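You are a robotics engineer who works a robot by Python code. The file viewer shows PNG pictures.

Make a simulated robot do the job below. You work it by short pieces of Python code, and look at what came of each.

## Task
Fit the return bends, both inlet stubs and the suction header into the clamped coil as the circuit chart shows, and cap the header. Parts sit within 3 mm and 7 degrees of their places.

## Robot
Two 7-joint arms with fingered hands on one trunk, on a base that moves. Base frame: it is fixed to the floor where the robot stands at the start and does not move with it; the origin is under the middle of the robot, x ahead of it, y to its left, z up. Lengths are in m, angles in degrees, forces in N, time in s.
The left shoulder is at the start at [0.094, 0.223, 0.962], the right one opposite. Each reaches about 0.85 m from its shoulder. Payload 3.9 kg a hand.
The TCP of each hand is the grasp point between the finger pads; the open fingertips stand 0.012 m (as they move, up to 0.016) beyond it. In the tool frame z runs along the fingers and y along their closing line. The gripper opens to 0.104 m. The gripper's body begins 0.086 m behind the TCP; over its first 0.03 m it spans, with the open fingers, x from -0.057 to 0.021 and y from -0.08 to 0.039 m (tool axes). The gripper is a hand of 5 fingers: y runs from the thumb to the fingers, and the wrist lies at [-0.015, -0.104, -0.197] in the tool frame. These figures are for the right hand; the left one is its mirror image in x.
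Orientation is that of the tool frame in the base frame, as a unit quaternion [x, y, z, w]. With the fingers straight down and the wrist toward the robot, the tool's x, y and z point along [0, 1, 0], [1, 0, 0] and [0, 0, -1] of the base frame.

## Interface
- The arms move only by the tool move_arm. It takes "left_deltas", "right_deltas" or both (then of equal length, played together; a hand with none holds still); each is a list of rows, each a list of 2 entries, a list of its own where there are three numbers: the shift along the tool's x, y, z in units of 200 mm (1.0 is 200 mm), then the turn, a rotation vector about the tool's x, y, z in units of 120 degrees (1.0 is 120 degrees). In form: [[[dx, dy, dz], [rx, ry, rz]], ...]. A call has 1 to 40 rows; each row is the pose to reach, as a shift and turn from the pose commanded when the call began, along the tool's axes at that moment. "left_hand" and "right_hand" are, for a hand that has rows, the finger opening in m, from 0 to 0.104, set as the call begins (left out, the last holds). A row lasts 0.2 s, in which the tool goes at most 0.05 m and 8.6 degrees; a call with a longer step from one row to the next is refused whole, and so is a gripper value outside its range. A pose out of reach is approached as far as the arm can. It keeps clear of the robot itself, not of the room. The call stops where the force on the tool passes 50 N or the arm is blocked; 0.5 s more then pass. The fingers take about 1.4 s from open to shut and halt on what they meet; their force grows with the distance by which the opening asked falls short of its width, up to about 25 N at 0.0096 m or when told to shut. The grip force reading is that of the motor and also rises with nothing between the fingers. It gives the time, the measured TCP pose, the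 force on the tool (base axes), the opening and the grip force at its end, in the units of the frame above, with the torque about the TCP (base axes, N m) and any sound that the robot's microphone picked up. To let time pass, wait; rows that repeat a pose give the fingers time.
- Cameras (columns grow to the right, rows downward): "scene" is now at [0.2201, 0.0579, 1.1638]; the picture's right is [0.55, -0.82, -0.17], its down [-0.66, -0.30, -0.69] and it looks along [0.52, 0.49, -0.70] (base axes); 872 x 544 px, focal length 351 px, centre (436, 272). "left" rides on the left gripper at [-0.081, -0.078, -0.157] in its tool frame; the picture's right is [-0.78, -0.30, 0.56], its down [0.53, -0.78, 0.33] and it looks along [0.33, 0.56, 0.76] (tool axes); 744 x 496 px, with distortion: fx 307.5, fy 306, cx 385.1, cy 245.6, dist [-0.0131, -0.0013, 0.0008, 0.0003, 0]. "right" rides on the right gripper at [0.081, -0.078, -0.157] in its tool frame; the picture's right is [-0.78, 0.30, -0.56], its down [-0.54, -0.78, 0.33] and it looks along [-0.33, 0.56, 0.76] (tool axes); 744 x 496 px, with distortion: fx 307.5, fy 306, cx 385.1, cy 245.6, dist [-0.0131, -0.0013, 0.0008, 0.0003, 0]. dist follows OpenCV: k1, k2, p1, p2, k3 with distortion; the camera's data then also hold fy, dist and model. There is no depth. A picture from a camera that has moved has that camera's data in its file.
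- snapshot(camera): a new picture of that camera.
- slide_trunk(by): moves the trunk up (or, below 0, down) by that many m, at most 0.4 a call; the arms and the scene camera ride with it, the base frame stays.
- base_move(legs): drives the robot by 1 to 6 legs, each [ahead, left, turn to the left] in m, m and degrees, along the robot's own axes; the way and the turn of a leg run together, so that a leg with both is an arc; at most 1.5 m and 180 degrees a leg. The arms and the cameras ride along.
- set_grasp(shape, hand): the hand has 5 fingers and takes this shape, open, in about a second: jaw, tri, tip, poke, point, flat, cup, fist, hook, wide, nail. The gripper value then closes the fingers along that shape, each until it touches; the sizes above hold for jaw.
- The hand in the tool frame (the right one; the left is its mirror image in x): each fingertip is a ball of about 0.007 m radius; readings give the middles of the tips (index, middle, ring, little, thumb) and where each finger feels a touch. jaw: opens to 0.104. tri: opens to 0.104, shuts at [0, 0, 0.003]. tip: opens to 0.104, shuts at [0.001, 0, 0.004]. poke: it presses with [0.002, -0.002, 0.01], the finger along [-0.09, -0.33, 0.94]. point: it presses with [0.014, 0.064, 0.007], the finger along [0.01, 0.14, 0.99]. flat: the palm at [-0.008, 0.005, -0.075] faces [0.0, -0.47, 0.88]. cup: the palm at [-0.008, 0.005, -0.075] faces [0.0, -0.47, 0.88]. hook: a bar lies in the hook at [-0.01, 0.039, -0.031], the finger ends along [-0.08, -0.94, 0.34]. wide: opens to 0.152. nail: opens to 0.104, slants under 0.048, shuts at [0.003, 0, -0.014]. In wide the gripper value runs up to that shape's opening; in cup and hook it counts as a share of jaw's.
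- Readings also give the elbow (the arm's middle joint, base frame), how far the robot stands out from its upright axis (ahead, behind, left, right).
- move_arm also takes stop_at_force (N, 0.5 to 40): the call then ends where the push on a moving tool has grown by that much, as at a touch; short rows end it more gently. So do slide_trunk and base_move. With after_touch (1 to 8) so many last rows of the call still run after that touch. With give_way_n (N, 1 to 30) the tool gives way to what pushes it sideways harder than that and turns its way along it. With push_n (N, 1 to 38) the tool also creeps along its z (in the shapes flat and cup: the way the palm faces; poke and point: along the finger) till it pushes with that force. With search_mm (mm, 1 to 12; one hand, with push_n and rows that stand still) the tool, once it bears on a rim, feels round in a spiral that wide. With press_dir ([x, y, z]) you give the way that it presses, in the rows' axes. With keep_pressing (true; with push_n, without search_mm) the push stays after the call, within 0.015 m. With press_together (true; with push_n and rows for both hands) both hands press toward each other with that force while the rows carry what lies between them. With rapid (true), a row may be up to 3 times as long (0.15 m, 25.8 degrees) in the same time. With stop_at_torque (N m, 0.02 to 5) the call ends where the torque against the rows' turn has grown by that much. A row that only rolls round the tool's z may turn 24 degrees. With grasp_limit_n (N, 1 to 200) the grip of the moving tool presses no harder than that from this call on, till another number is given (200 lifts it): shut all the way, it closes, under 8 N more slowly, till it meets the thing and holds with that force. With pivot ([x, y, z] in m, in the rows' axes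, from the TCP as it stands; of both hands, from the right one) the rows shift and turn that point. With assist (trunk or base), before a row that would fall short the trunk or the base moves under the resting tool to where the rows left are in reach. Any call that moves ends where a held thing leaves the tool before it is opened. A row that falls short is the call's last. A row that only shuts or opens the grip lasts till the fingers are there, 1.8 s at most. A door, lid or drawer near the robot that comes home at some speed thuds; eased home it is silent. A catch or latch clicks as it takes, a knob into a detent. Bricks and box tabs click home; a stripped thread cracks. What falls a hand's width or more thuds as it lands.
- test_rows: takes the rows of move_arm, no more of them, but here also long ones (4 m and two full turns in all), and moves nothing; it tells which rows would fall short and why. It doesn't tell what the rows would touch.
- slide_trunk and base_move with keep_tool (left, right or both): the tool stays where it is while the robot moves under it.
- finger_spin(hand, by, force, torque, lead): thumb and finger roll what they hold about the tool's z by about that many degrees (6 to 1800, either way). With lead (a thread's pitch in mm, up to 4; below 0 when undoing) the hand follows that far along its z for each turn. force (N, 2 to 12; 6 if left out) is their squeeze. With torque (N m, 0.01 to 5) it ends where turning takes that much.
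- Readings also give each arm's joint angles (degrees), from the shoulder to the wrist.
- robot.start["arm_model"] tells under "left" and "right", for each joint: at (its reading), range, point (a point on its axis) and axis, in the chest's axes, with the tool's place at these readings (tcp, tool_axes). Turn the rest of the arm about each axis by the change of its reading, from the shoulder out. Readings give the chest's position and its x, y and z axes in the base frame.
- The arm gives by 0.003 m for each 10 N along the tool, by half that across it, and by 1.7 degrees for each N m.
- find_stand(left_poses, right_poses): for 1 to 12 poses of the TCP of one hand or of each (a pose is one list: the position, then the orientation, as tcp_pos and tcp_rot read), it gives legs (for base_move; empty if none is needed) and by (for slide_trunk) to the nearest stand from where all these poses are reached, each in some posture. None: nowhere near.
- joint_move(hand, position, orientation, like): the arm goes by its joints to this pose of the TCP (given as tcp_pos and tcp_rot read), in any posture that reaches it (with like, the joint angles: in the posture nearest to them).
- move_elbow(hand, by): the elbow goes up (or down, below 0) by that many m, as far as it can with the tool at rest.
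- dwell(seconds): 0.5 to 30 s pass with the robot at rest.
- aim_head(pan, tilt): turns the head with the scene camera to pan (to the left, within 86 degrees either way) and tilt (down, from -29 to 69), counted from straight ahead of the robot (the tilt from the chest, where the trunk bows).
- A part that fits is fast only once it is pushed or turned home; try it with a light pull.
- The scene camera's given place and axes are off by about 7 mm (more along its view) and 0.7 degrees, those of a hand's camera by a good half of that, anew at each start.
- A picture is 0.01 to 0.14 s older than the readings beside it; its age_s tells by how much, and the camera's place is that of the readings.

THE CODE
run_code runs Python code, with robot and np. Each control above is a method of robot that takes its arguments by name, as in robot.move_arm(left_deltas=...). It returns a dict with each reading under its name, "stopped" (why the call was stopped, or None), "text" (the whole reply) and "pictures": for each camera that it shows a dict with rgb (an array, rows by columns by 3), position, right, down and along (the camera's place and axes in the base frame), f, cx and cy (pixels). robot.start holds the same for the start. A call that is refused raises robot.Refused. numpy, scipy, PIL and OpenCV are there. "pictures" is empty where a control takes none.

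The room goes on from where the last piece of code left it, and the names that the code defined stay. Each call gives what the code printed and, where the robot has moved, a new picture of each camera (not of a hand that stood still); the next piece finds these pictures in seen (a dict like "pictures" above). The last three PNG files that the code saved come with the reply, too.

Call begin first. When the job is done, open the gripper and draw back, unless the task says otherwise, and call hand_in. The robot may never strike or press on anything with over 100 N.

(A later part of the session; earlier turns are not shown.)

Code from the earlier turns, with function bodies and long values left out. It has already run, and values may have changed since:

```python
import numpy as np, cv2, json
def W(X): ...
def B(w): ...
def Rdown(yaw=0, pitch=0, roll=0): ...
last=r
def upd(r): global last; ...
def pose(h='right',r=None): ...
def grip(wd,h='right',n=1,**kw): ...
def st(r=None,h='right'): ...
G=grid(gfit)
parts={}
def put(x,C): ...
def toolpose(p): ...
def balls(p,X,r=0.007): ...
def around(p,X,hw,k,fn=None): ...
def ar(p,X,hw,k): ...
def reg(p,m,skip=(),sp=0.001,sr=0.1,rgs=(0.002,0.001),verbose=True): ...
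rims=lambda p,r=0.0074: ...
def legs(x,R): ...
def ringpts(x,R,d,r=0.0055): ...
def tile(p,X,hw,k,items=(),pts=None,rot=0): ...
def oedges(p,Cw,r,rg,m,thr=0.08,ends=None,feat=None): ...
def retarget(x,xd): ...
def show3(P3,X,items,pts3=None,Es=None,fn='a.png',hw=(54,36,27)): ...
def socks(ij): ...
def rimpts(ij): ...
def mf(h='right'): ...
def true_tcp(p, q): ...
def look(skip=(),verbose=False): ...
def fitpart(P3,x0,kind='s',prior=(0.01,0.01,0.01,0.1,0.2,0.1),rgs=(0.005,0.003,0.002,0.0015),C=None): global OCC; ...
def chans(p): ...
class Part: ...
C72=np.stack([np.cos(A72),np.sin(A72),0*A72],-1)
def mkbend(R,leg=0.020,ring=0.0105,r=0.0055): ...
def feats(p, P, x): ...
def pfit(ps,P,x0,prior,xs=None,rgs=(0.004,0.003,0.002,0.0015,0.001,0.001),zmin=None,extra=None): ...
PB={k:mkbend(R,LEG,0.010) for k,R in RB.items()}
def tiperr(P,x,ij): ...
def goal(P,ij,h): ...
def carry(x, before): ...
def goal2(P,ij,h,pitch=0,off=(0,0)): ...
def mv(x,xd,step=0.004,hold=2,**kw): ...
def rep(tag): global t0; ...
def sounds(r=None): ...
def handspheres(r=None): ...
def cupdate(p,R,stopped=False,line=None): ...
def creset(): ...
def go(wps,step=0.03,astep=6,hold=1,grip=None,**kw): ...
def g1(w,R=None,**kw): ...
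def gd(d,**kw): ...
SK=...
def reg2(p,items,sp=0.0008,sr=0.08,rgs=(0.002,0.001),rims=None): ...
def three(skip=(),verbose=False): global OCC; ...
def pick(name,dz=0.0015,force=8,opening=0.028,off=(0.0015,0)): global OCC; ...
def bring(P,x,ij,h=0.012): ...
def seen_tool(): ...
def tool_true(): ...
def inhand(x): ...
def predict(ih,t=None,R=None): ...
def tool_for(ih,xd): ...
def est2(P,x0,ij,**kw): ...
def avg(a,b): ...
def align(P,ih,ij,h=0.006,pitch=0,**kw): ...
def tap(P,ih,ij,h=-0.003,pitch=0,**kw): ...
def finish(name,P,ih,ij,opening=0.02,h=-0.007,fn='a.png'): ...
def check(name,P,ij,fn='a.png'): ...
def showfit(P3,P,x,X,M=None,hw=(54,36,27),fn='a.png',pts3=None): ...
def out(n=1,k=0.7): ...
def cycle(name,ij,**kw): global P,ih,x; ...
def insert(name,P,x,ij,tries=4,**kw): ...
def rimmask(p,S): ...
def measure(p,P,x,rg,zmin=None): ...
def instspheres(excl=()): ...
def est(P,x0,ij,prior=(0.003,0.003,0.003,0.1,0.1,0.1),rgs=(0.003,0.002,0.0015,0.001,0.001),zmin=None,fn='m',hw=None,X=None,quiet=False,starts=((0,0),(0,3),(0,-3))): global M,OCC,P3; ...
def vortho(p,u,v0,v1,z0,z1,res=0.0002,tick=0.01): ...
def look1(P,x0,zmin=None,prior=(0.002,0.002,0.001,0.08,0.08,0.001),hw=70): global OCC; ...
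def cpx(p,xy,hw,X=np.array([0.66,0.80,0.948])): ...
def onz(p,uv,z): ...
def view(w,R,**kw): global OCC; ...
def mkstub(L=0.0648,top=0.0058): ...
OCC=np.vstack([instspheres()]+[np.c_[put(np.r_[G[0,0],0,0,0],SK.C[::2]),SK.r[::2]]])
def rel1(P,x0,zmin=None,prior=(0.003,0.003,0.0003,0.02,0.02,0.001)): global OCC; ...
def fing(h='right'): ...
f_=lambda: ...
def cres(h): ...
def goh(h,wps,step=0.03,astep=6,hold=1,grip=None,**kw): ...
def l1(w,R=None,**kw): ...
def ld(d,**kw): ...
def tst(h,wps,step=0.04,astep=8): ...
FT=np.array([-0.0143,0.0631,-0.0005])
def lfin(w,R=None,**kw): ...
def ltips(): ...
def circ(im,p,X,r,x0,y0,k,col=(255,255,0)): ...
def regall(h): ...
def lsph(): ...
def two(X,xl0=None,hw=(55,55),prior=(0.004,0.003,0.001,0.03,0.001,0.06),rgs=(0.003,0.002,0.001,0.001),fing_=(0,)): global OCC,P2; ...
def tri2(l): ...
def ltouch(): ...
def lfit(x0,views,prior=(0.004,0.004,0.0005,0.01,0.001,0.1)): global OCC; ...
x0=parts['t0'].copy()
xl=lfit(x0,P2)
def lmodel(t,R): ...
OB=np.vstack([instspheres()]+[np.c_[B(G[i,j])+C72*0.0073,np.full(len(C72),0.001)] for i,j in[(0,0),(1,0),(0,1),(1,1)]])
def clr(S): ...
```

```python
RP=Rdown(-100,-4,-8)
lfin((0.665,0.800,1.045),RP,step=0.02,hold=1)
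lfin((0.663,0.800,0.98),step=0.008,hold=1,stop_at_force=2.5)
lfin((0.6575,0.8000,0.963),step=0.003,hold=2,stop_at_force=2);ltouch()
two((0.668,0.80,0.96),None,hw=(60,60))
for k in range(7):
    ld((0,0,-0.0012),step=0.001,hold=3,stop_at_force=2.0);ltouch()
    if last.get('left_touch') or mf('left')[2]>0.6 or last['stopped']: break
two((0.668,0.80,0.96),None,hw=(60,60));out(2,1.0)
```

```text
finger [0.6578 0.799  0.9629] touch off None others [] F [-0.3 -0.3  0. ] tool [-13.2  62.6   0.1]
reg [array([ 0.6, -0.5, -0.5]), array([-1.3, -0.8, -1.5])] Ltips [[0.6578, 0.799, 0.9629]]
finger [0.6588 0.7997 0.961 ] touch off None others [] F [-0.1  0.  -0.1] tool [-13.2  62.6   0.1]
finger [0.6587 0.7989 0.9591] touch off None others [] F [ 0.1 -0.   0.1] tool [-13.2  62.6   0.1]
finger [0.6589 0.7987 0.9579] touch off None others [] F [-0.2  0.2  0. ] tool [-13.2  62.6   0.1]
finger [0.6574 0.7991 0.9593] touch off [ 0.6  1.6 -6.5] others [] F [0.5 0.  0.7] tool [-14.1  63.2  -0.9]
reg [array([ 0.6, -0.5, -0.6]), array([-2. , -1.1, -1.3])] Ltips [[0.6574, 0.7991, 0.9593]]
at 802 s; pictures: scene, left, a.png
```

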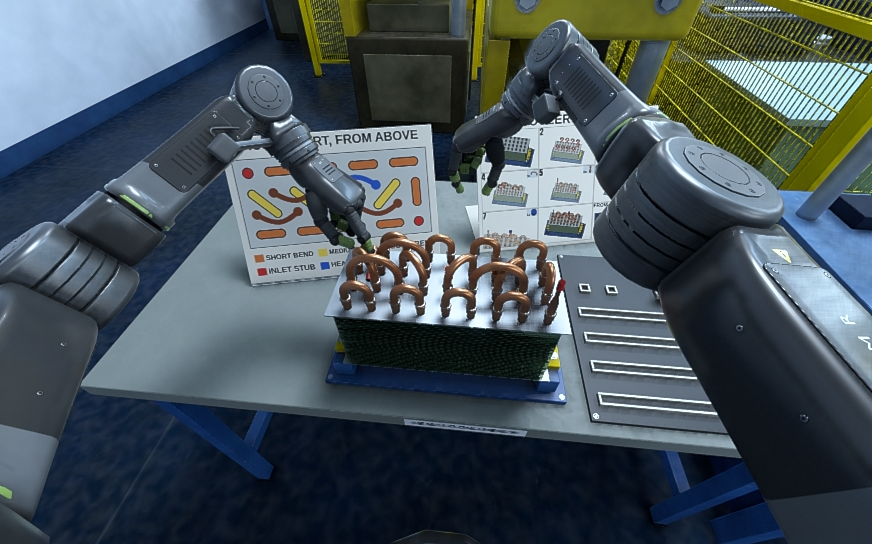

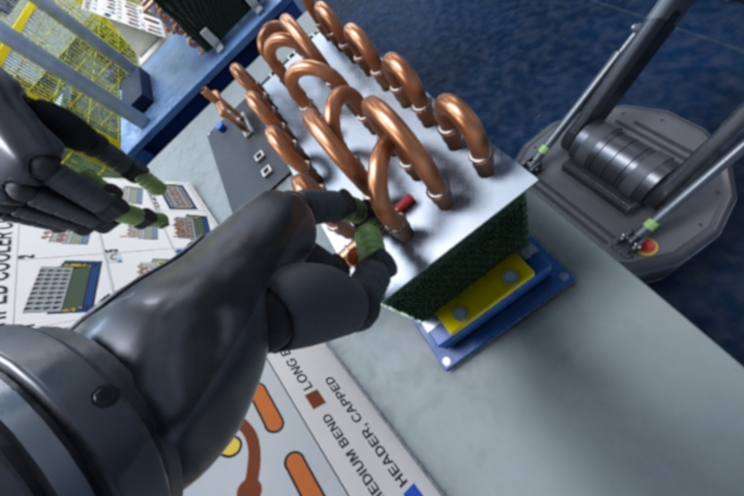

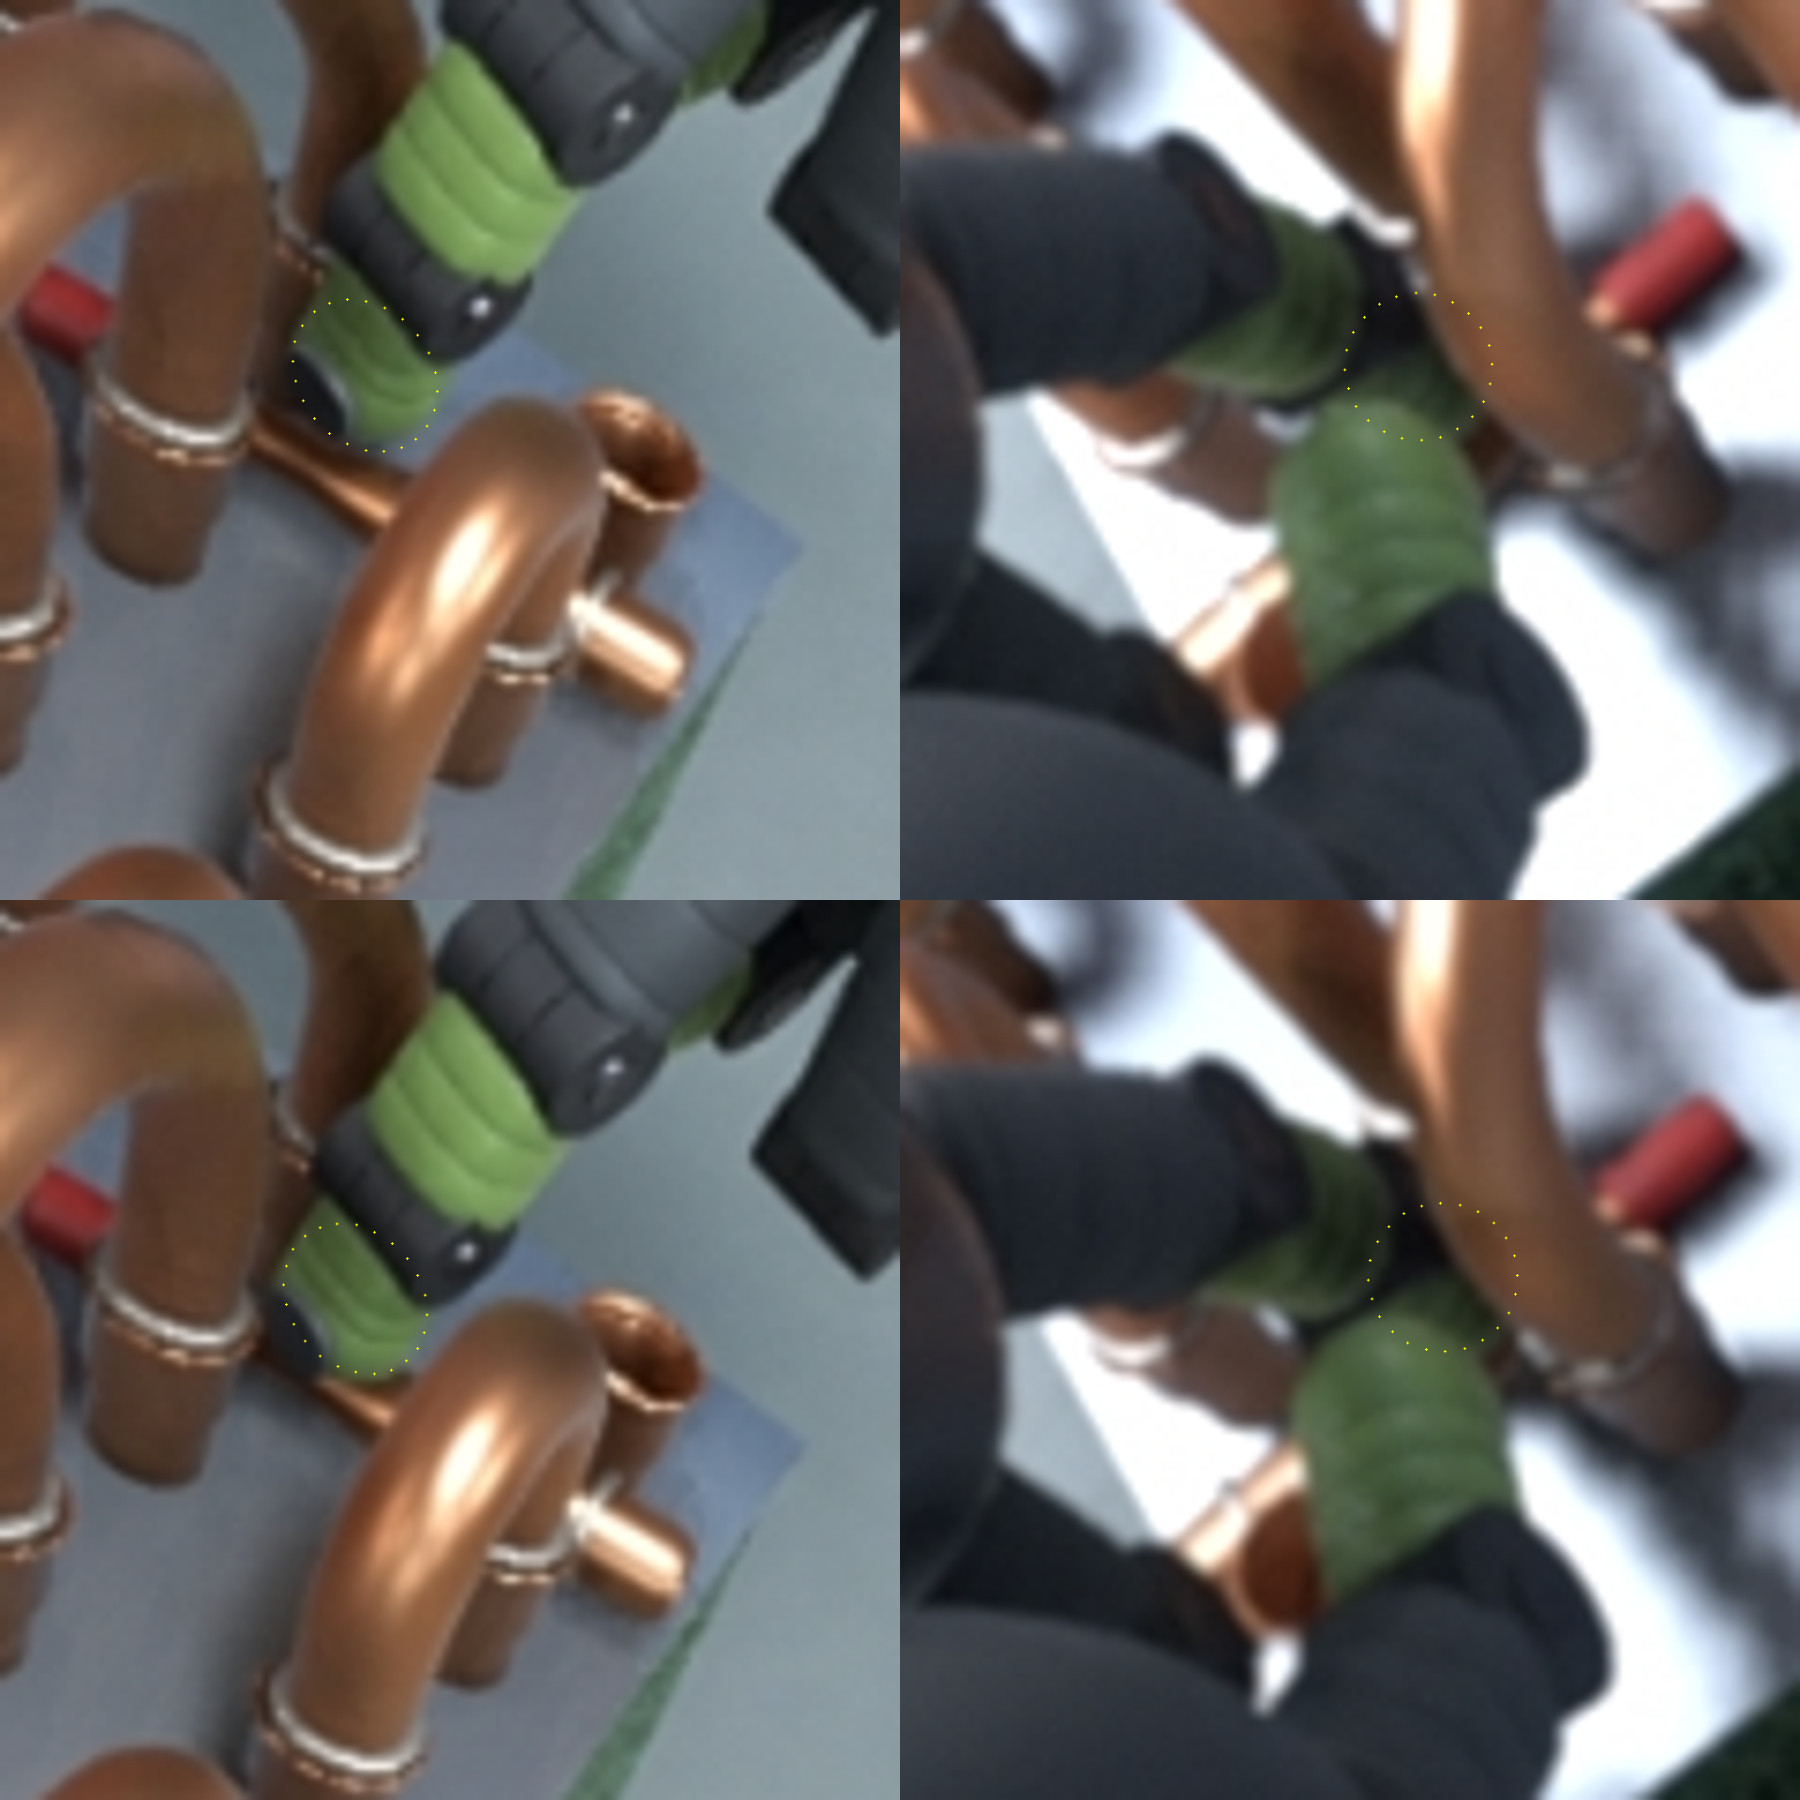

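```python
ld((0.009,0.0015,-0.0002),step=0.0015,hold=3,stop_at_force=4);ltouch()
two((0.678,0.80,0.96),None,hw=(60,70));out(1,1.0)
```

```text
finger [0.6672 0.8    0.958 ] touch off [ 1.3  1.6 -6.6] others [] F [0.3 0.6 0.4] tool [-14.1  63.2  -0.9]
reg [array([ 0.7, -0.5, -0.6]), array([-1.5, -1.2, -1.8])] Ltips [[0.6672, 0.8, 0.958]]
at 805 s; pictures: scene, left, a.png
```

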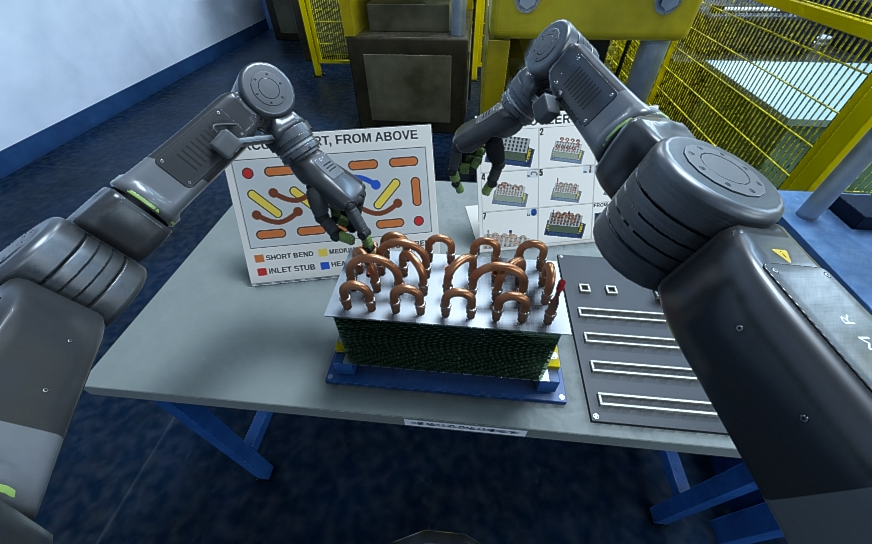

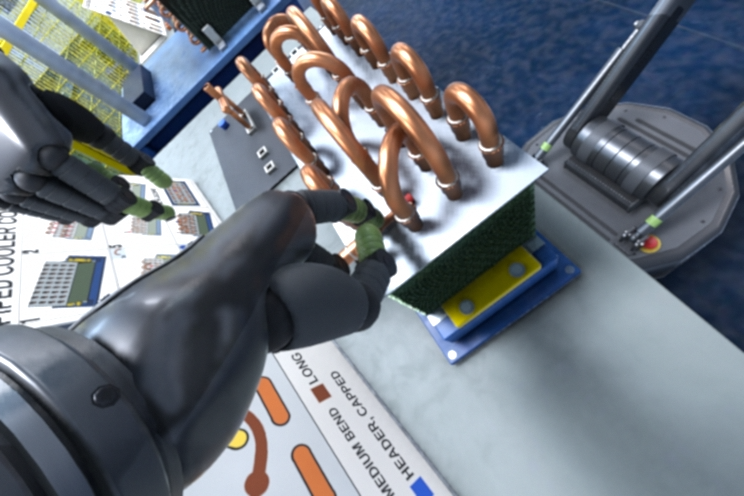

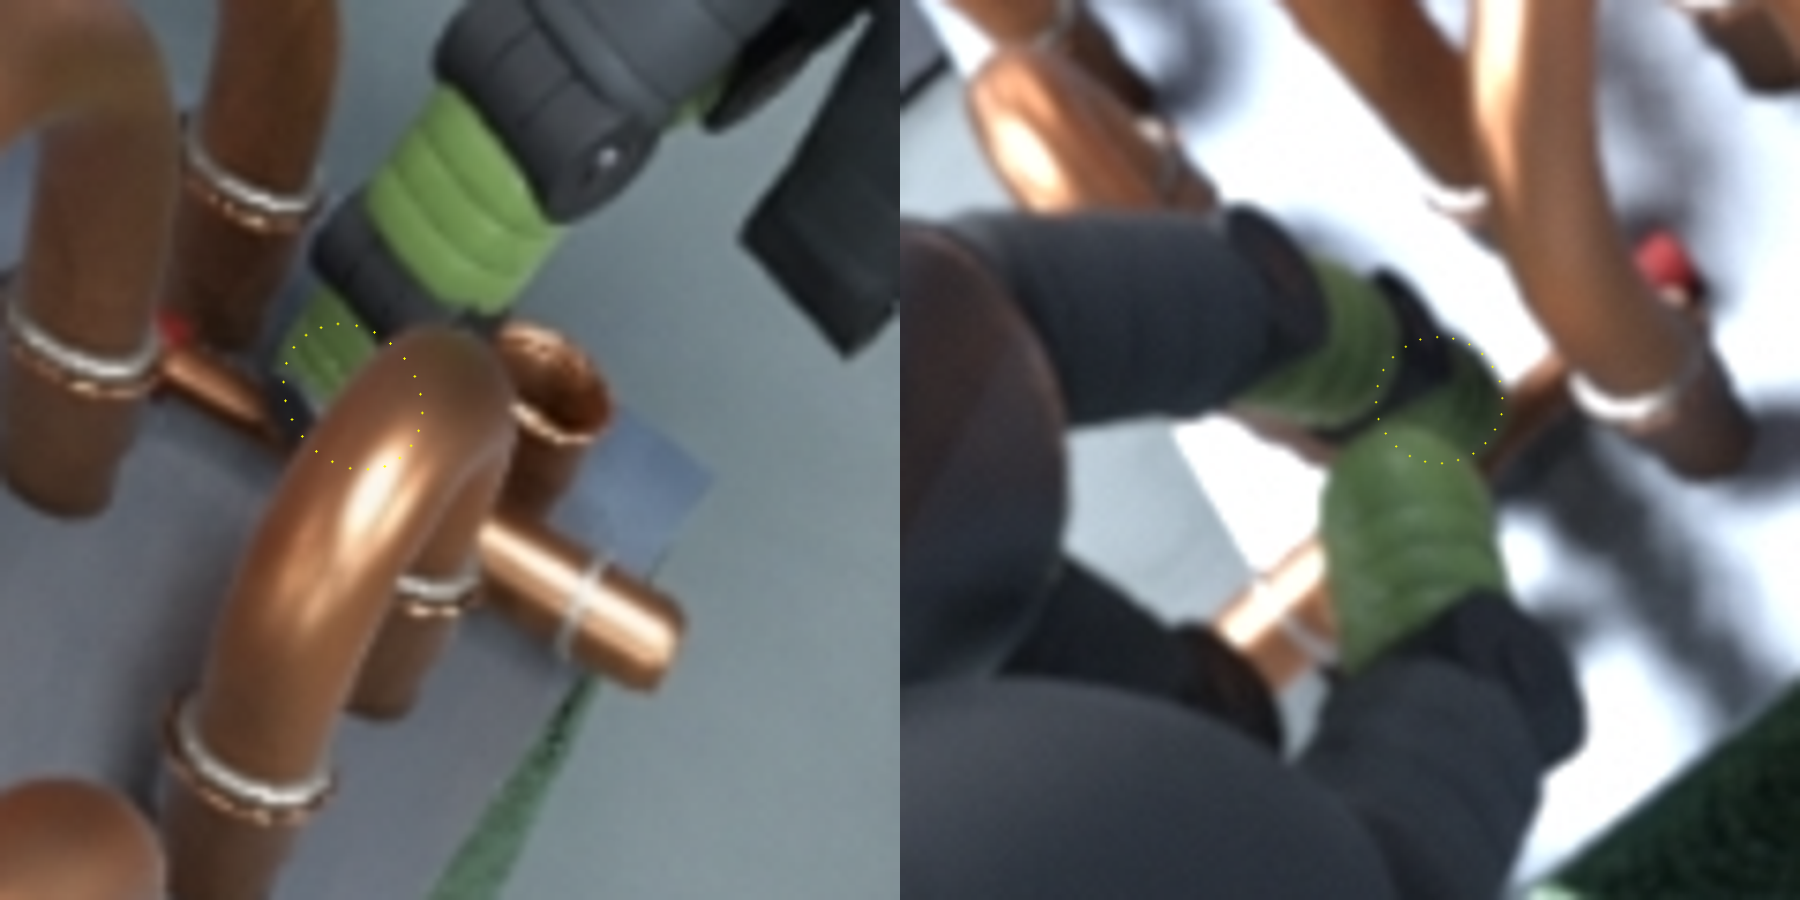

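```python
ld((0.010,-0.0003,0),step=0.0015,hold=3,stop_at_force=4);ltouch()
two((0.688,0.80,0.96),None,hw=(60,70))
ld((-0.003,0,0.006),step=0.002,hold=0);lfin((0.672,0.801,1.0),step=0.008,hold=0);lfin((0.685,0.803,1.05),Rdown(-90),step=0.012,astep=4,hold=0)
l1((0.76,0.79,1.05),Rdown(-90),step=0.02,hold=2);st(h='left')
x0=xl.copy();x0[0]+=0.021;x0[1]+=0.001;x0[2]=0.9468;x0[3]=np.radians(92.3)
two((0.688,0.80,0.95),None,hw=(60,60));xl=lfit(x0,P2,prior=(0.004,0.004,0.001,0.02,0.001,0.1))
out(2,1.0)
```

```text
finger [0.6772 0.8014 0.9596] touch off [ 2.7  1.2 -7.2] others [] F [-0.2 -0.   0.4] tool [-14.1  63.2  -0.9]
reg [array([ 0.6, -0.6, -0.6]), array([-1.7, -1.1, -1.7])] Ltips [[0.6772, 0.8014, 0.9596]]
t 812.7 W [0.7602 0.7903 1.0515] pitch/roll/yaw [ -0.    0.  -90.1] F [-0.5 -0.   0.1] T [-0.01, -0.01, 0.03] w 0.0 gf 0.1 q [ 94  22 -60  50 103 -95 -58]
reg [array([ 0.7, -0.5, -0.6]), array([-1.2, -2.1, -0.5])] Ltips [[0.746, 0.7271, 1.0524]]
stub red/shoulder/end [[0.646, 0.7985, 0.9467], [0.6851, 0.8026, 0.9481], [0.7162, 0.8059, 0.9492]] [ 92.   0. -84.] [133, 170] [0.14, 0.21]
at 813 s; pictures: scene, left, a.png
```

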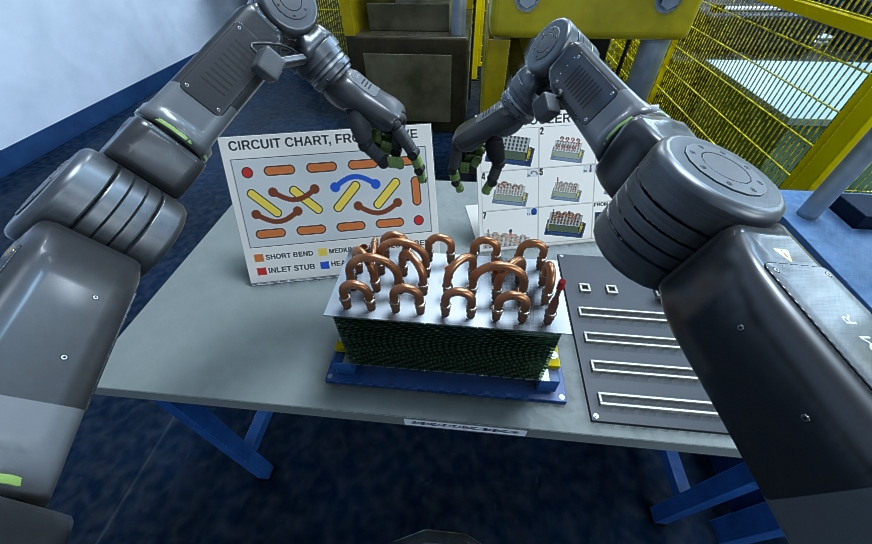

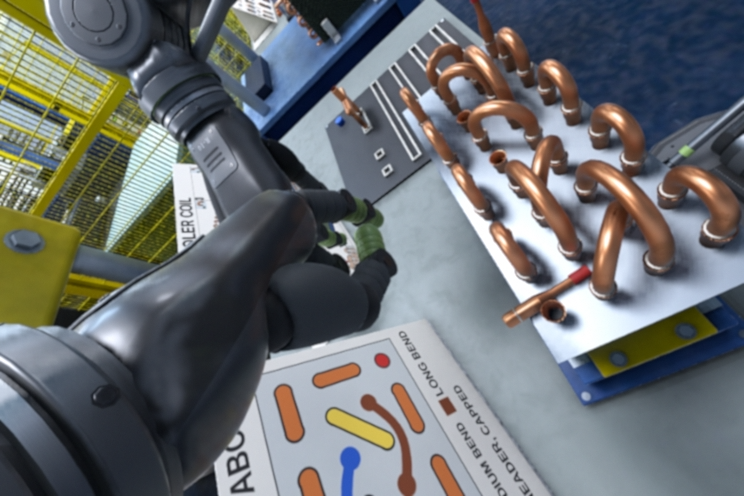

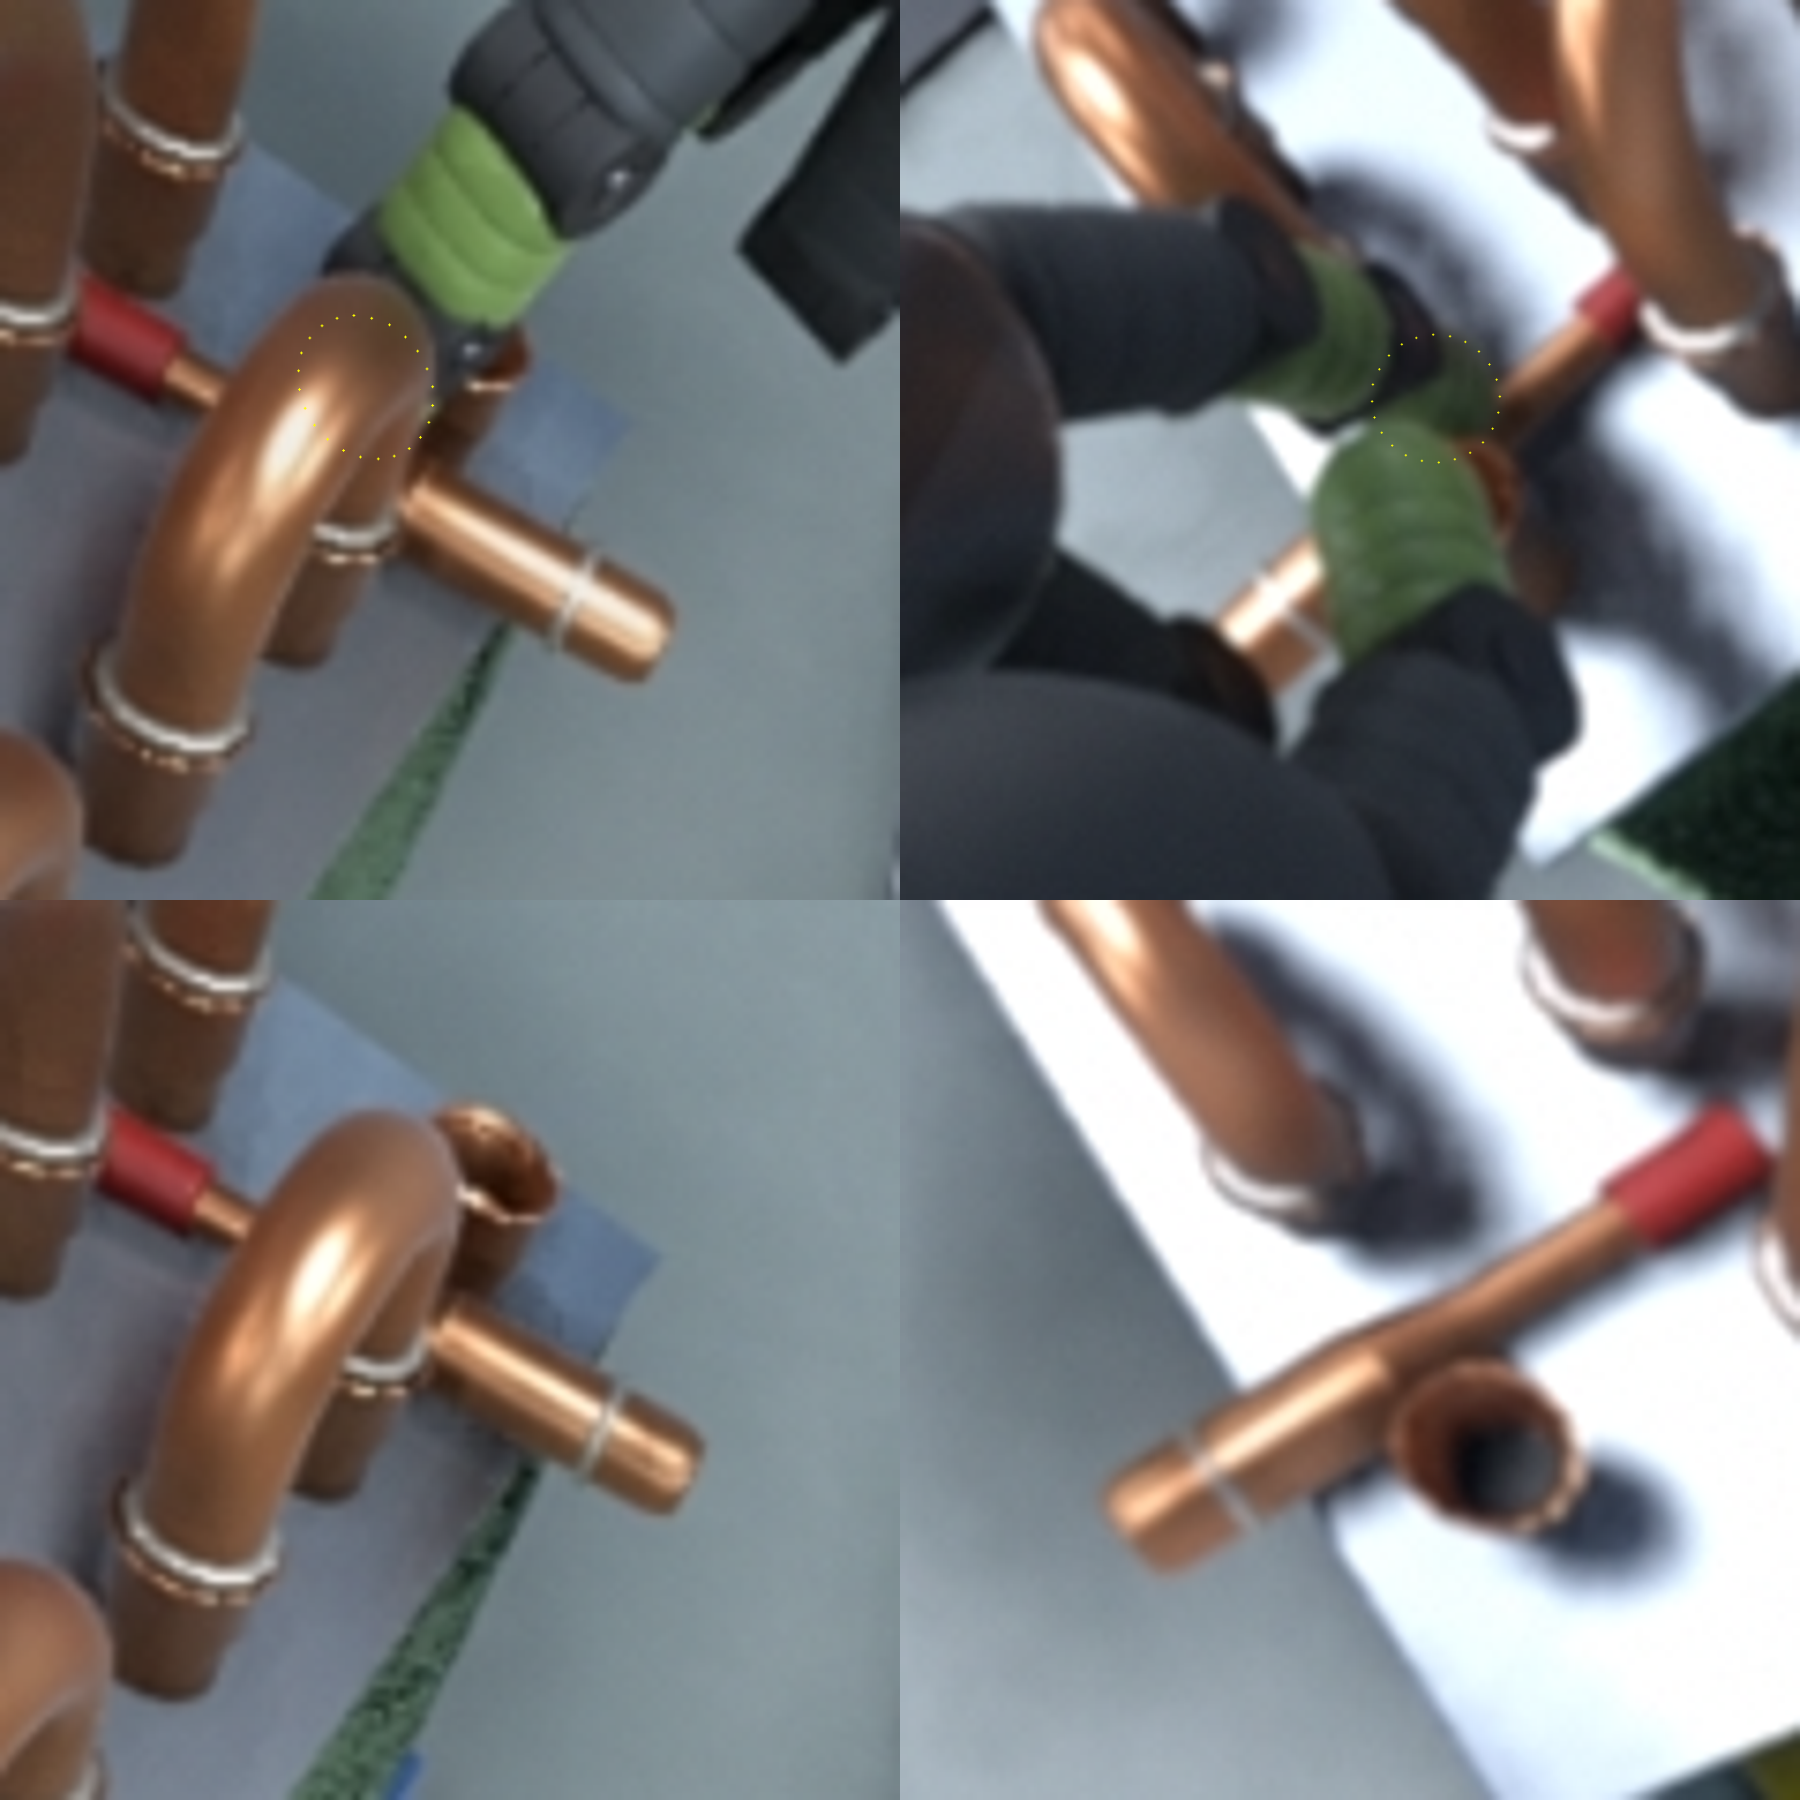

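```python
l1((0.725,0.83,1.06),Rdown(-84,0,-4),step=0.02,hold=0)
upd(robot.set_grasp(shape='tip',hand='left'));cres('left')
gp=W(put(xl,np.array([[0,0,-0.0648+0.0102]])))[0];print('grasp point',gp)
RG=Rdown(-84,0,-4);LG=np.array([-0.0002,-0.002,0.0033])
wg=W(B(gp)-RG@LG);print(wg)
l1(wg+(0.004,0,0.07),RG,step=0.02,hold=4,grip=0.024);print(np.array(last['left_fingertips']).round(4))
l1(wg+(0.002,0,0.018),RG,step=0.01,hold=2,stop_at_force=2.5);st(h='left');print(np.array(last['left_fingertips']).round(4)[[0,4]])
two(gp,None,hw=(60,60),fing_=(0,4));xl=lfit(xl,P2,prior=(0.002,0.002,0.001,0.02,0.001,0.05));out(1,1.0)
```

```text
grasp point [0.7061 0.8048 0.9488]
[0.7067 0.8029 0.9521]
[[-0.0009  0.018   0.0041]
 [ 0.0085 -0.0029 -0.0472]
 [ 0.0255 -0.0074 -0.0558]
 [ 0.0374 -0.0083 -0.0617]
 [-0.0001 -0.0201  0.0027]]
t 819.1 W [0.7069 0.8028 0.9699] pitch/roll/yaw [ -0.2  -4.  -83.7] F [-0.1  0.   0.6] T [0.01, 0.01, 0.0] w 0.0212 gf 0.1 q [ 82  35 -61  74 104 -86 -45]
[[-0.0005  0.0196  0.0043]
 [-0.0001 -0.0201  0.0027]]
reg [array([ 0.6, -0.5, -0.6]), array([-0.6, -3.3, -1.4])] Ltips [[0.7083, 0.7832, 0.9656], [0.7044, 0.8227, 0.9673]]
stub red/shoulder/end [[0.6465, 0.7989, 0.9465], [0.6856, 0.8025, 0.9479], [0.7168, 0.8053, 0.949]] [ 92.    0.  -84.8] [75, 107] [0.16, 0.26]
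at 819 s; pictures: scene, left, a.png
```

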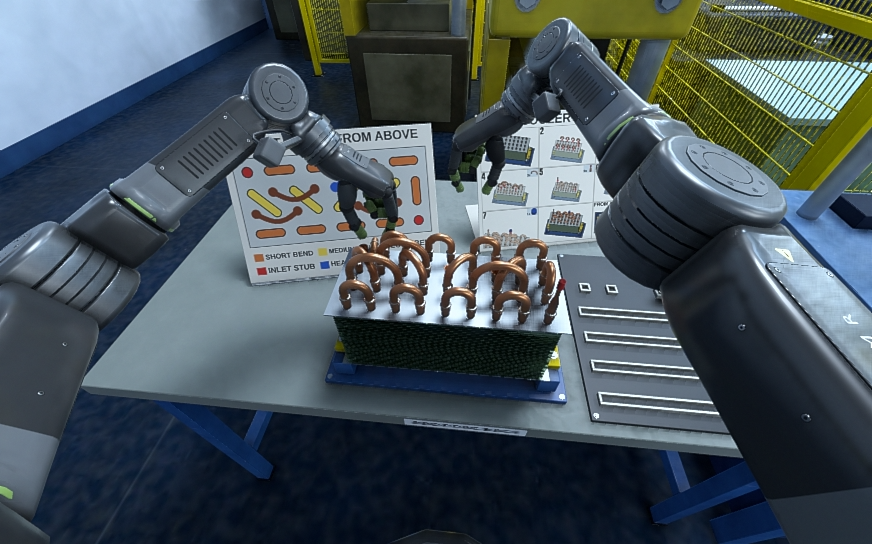

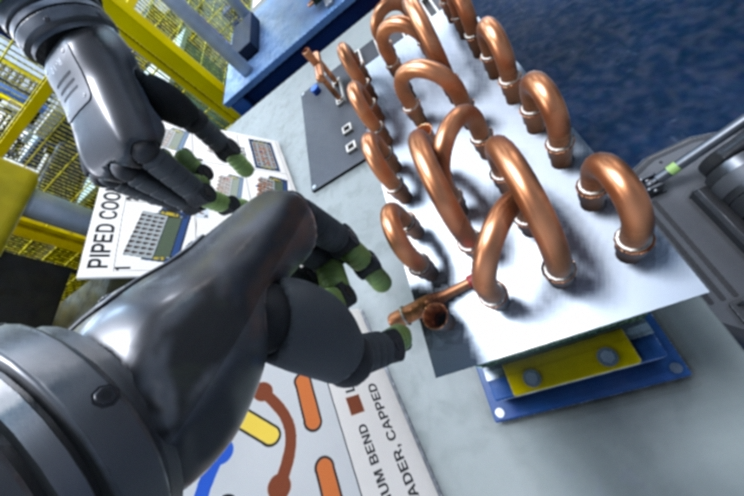

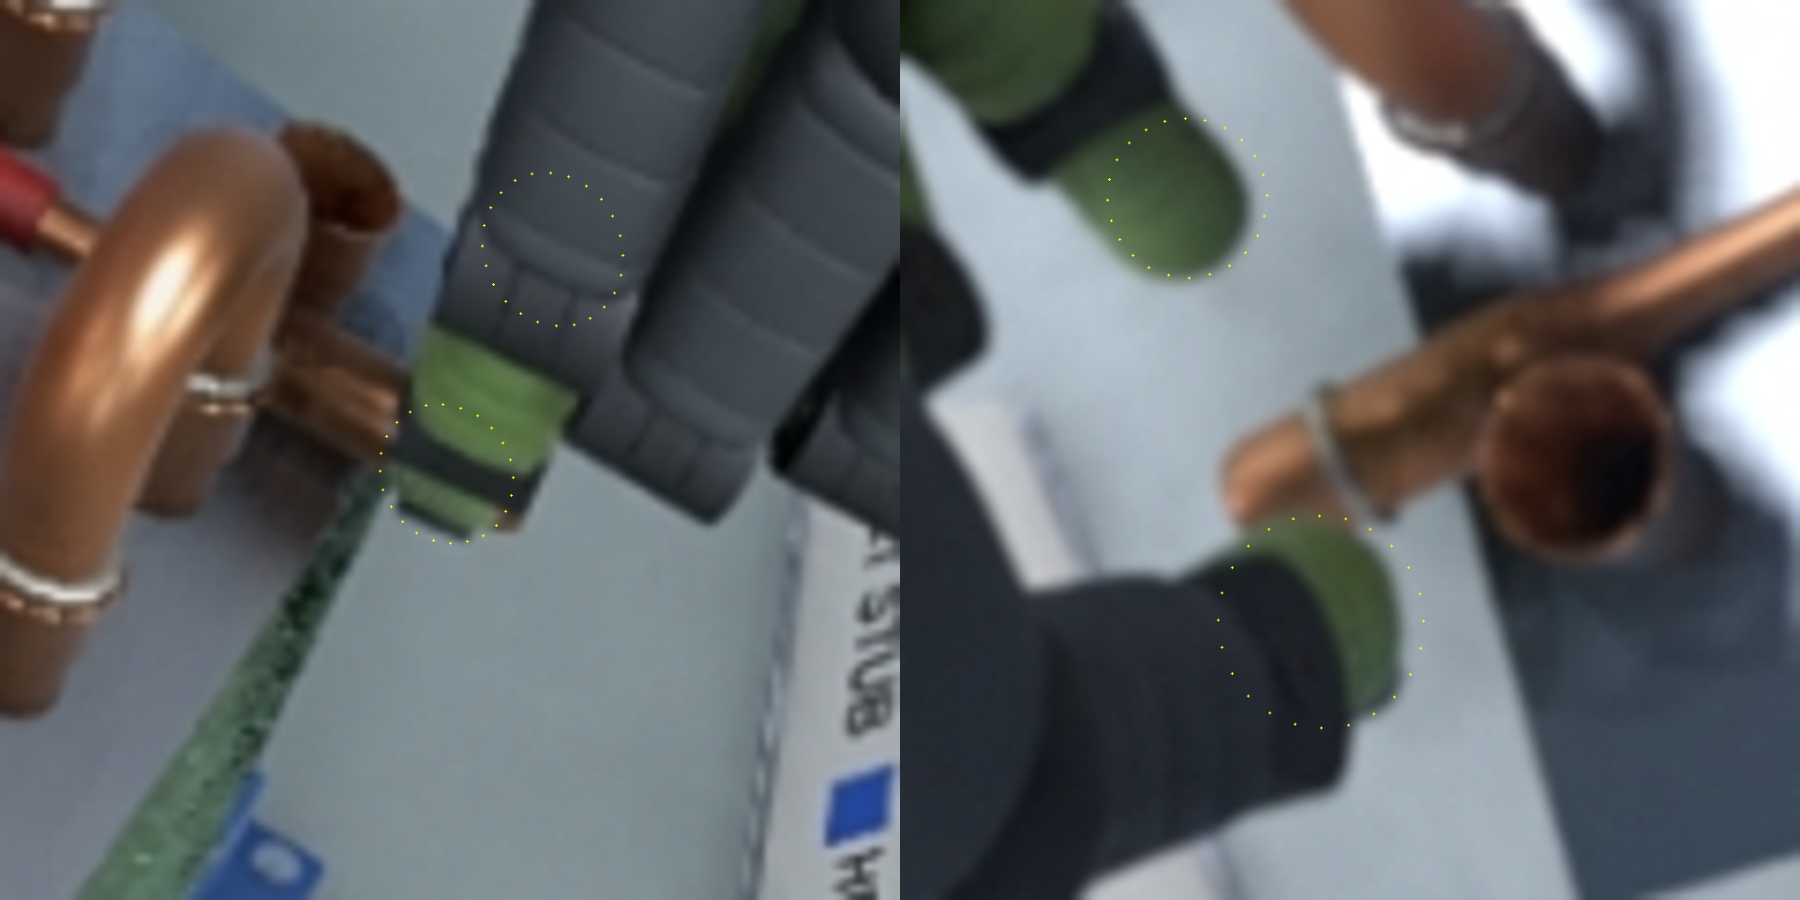

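```python
wt=wg+(0.0005,0,0.0003)
l1(wt,RG,step=0.004,hold=2,stop_at_force=2)
for k in range(5):
    e=W(pose('left')[0])-wt;print((e*1000).round(1),last.get('left_touch'),mf('left'))
    if abs(e[2])<0.0008 and abs(e[0])<0.0012 and abs(e[1])<0.0012: break
    ld((0,0,0.002),hold=0);l1(wt,RG,hold=2,stop_at_force=2)
two(gp,None,hw=(60,60),fing_=(0,4));xl=lfit(xl,P2,prior=(0.002,0.002,0.001,0.02,0.001,0.05));out(1,1.0)
```

```text
[-0.1  0.4  0.6] None [ 0.   0.3 -0.2]
reg [array([ 0.7, -0.6, -0.6]), array([-0.6, -3.2, -1.4])] Ltips [[0.7083, 0.7837, 0.9487], [0.7048, 0.8232, 0.9504]]
stub red/shoulder/end [[0.647, 0.7986, 0.9467], [0.6861, 0.8025, 0.9478], [0.7172, 0.8055, 0.9487]] [ 91.6   0.  -84.4] [65, 116] [0.15, 0.17]
at 821 s; pictures: scene, left, a.png
```

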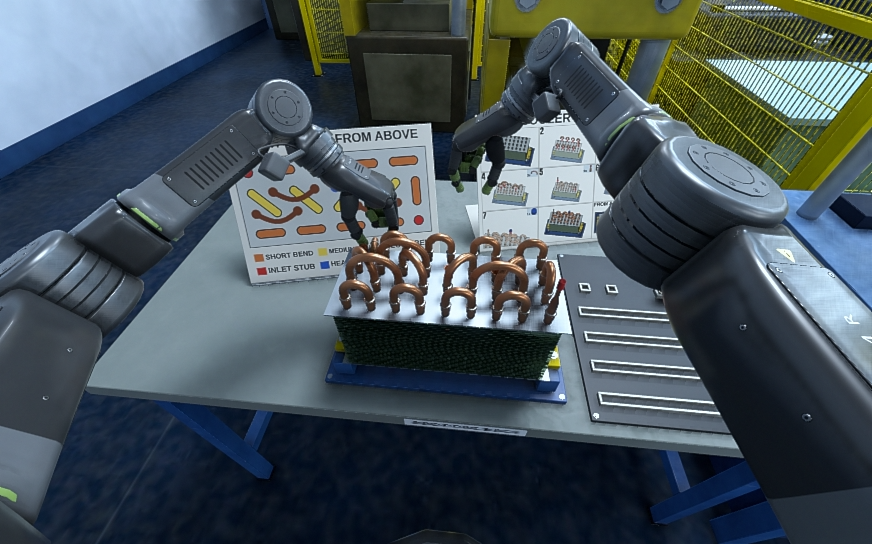

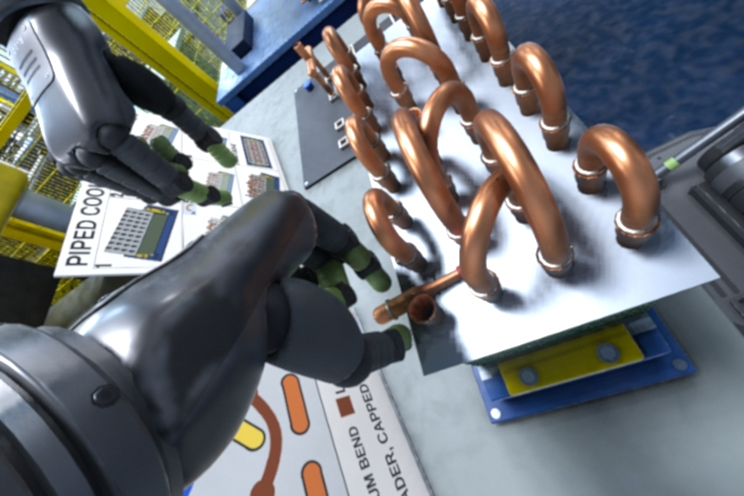

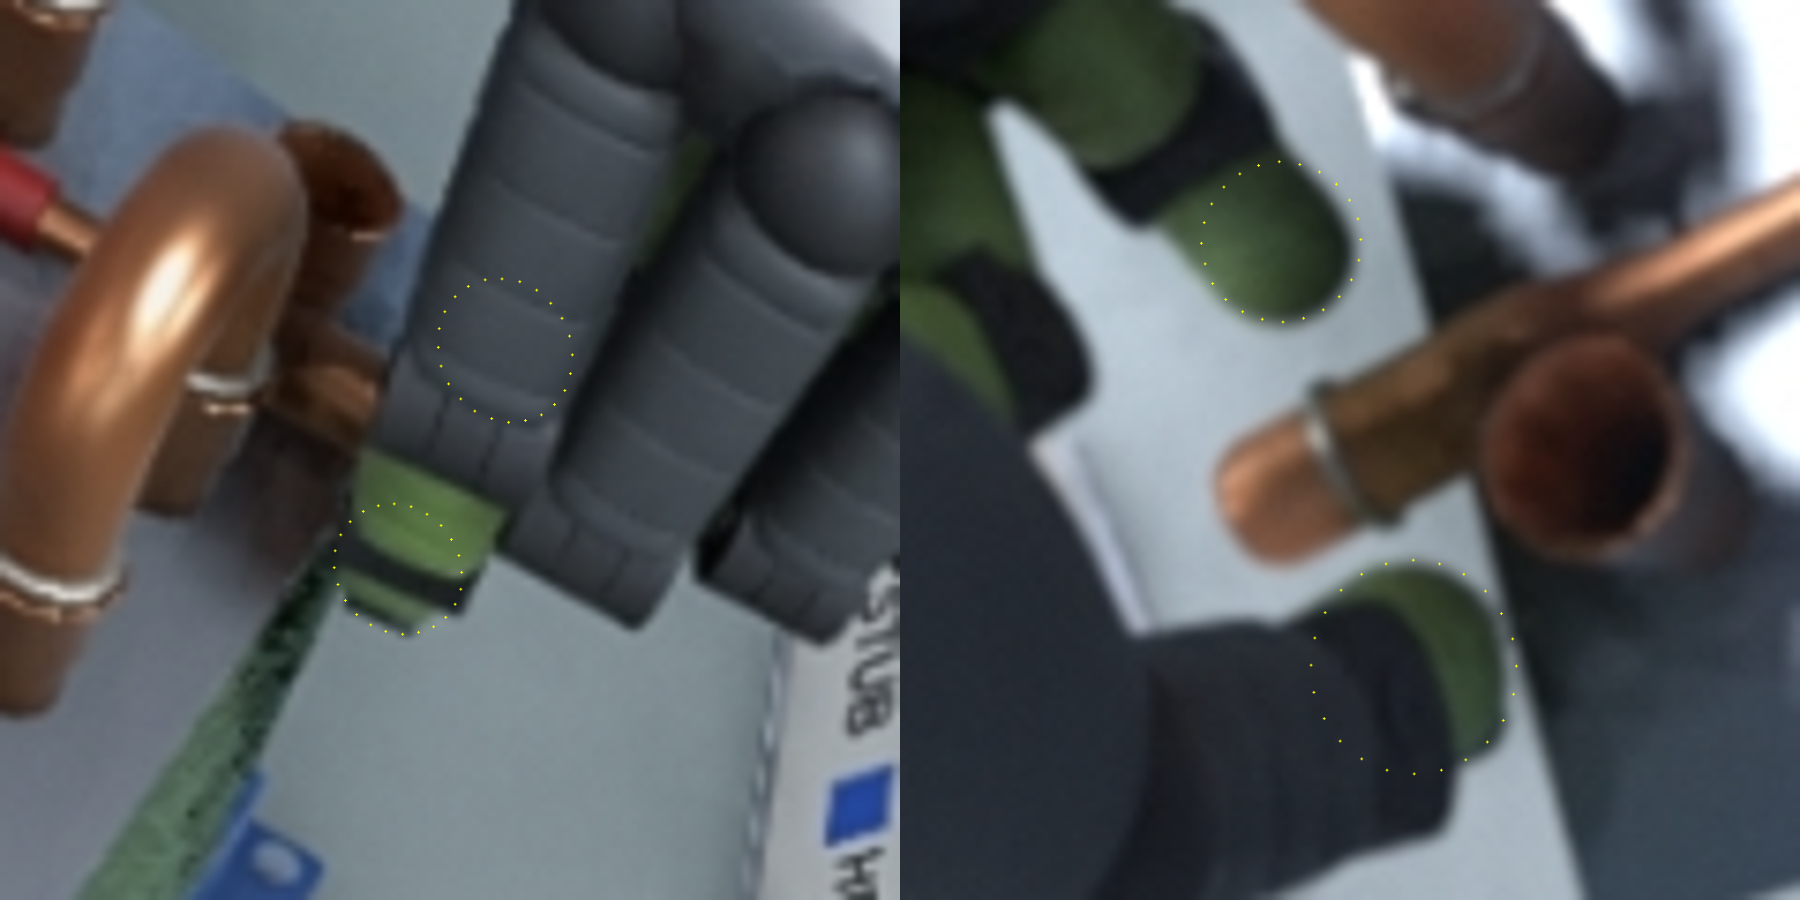

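```python
l1(wt+(0.0006,0,-0.001),RG,hold=2,stop_at_force=2);print(((W(pose('left')[0])-wt)*1000).round(1),last.get('left_touch'),mf('left'))
ez=W(pose('left')[0])[2]-wt[2]
if -0.0026<ez<-0.0002:
    grip(0.0,h='left',n=2,grasp_limit_n=7);fing('left');print(mf('left'))
two(gp,None,hw=(60,60),fing_=(0,4));xl=lfit(xl,P2,prior=(0.002,0.002,0.001,0.03,0.001,0.05));out(1,1.0)
```

```text
[ 0.7  1.5 -1. ] None [-0.3 -0.  -0.3]
  tips [[-0.9, 11.2, 4.5], [-0.5, -9.8, 3.2]] touch [[-0.001, 0.0071, 0.0031], None, None, None, [0.0004, -0.0054, 0.0025]] w 0.0081 gf 7.2
[-0.  -0.  -0.2]
reg [array([ 0.7, -0.5, -0.6]), array([-1. , -1.7, -0.5])] Ltips [[0.7077, 0.793, 0.9469], [0.706, 0.814, 0.9483]]
stub red/shoulder/end [[0.647, 0.799, 0.9466], [0.6862, 0.8004, 0.9486], [0.7174, 0.8016, 0.9501]] [ 92.9   0.  -87.9] [71, 100] [0.18, 0.2]
at 823 s; pictures: scene, left, a.png
```

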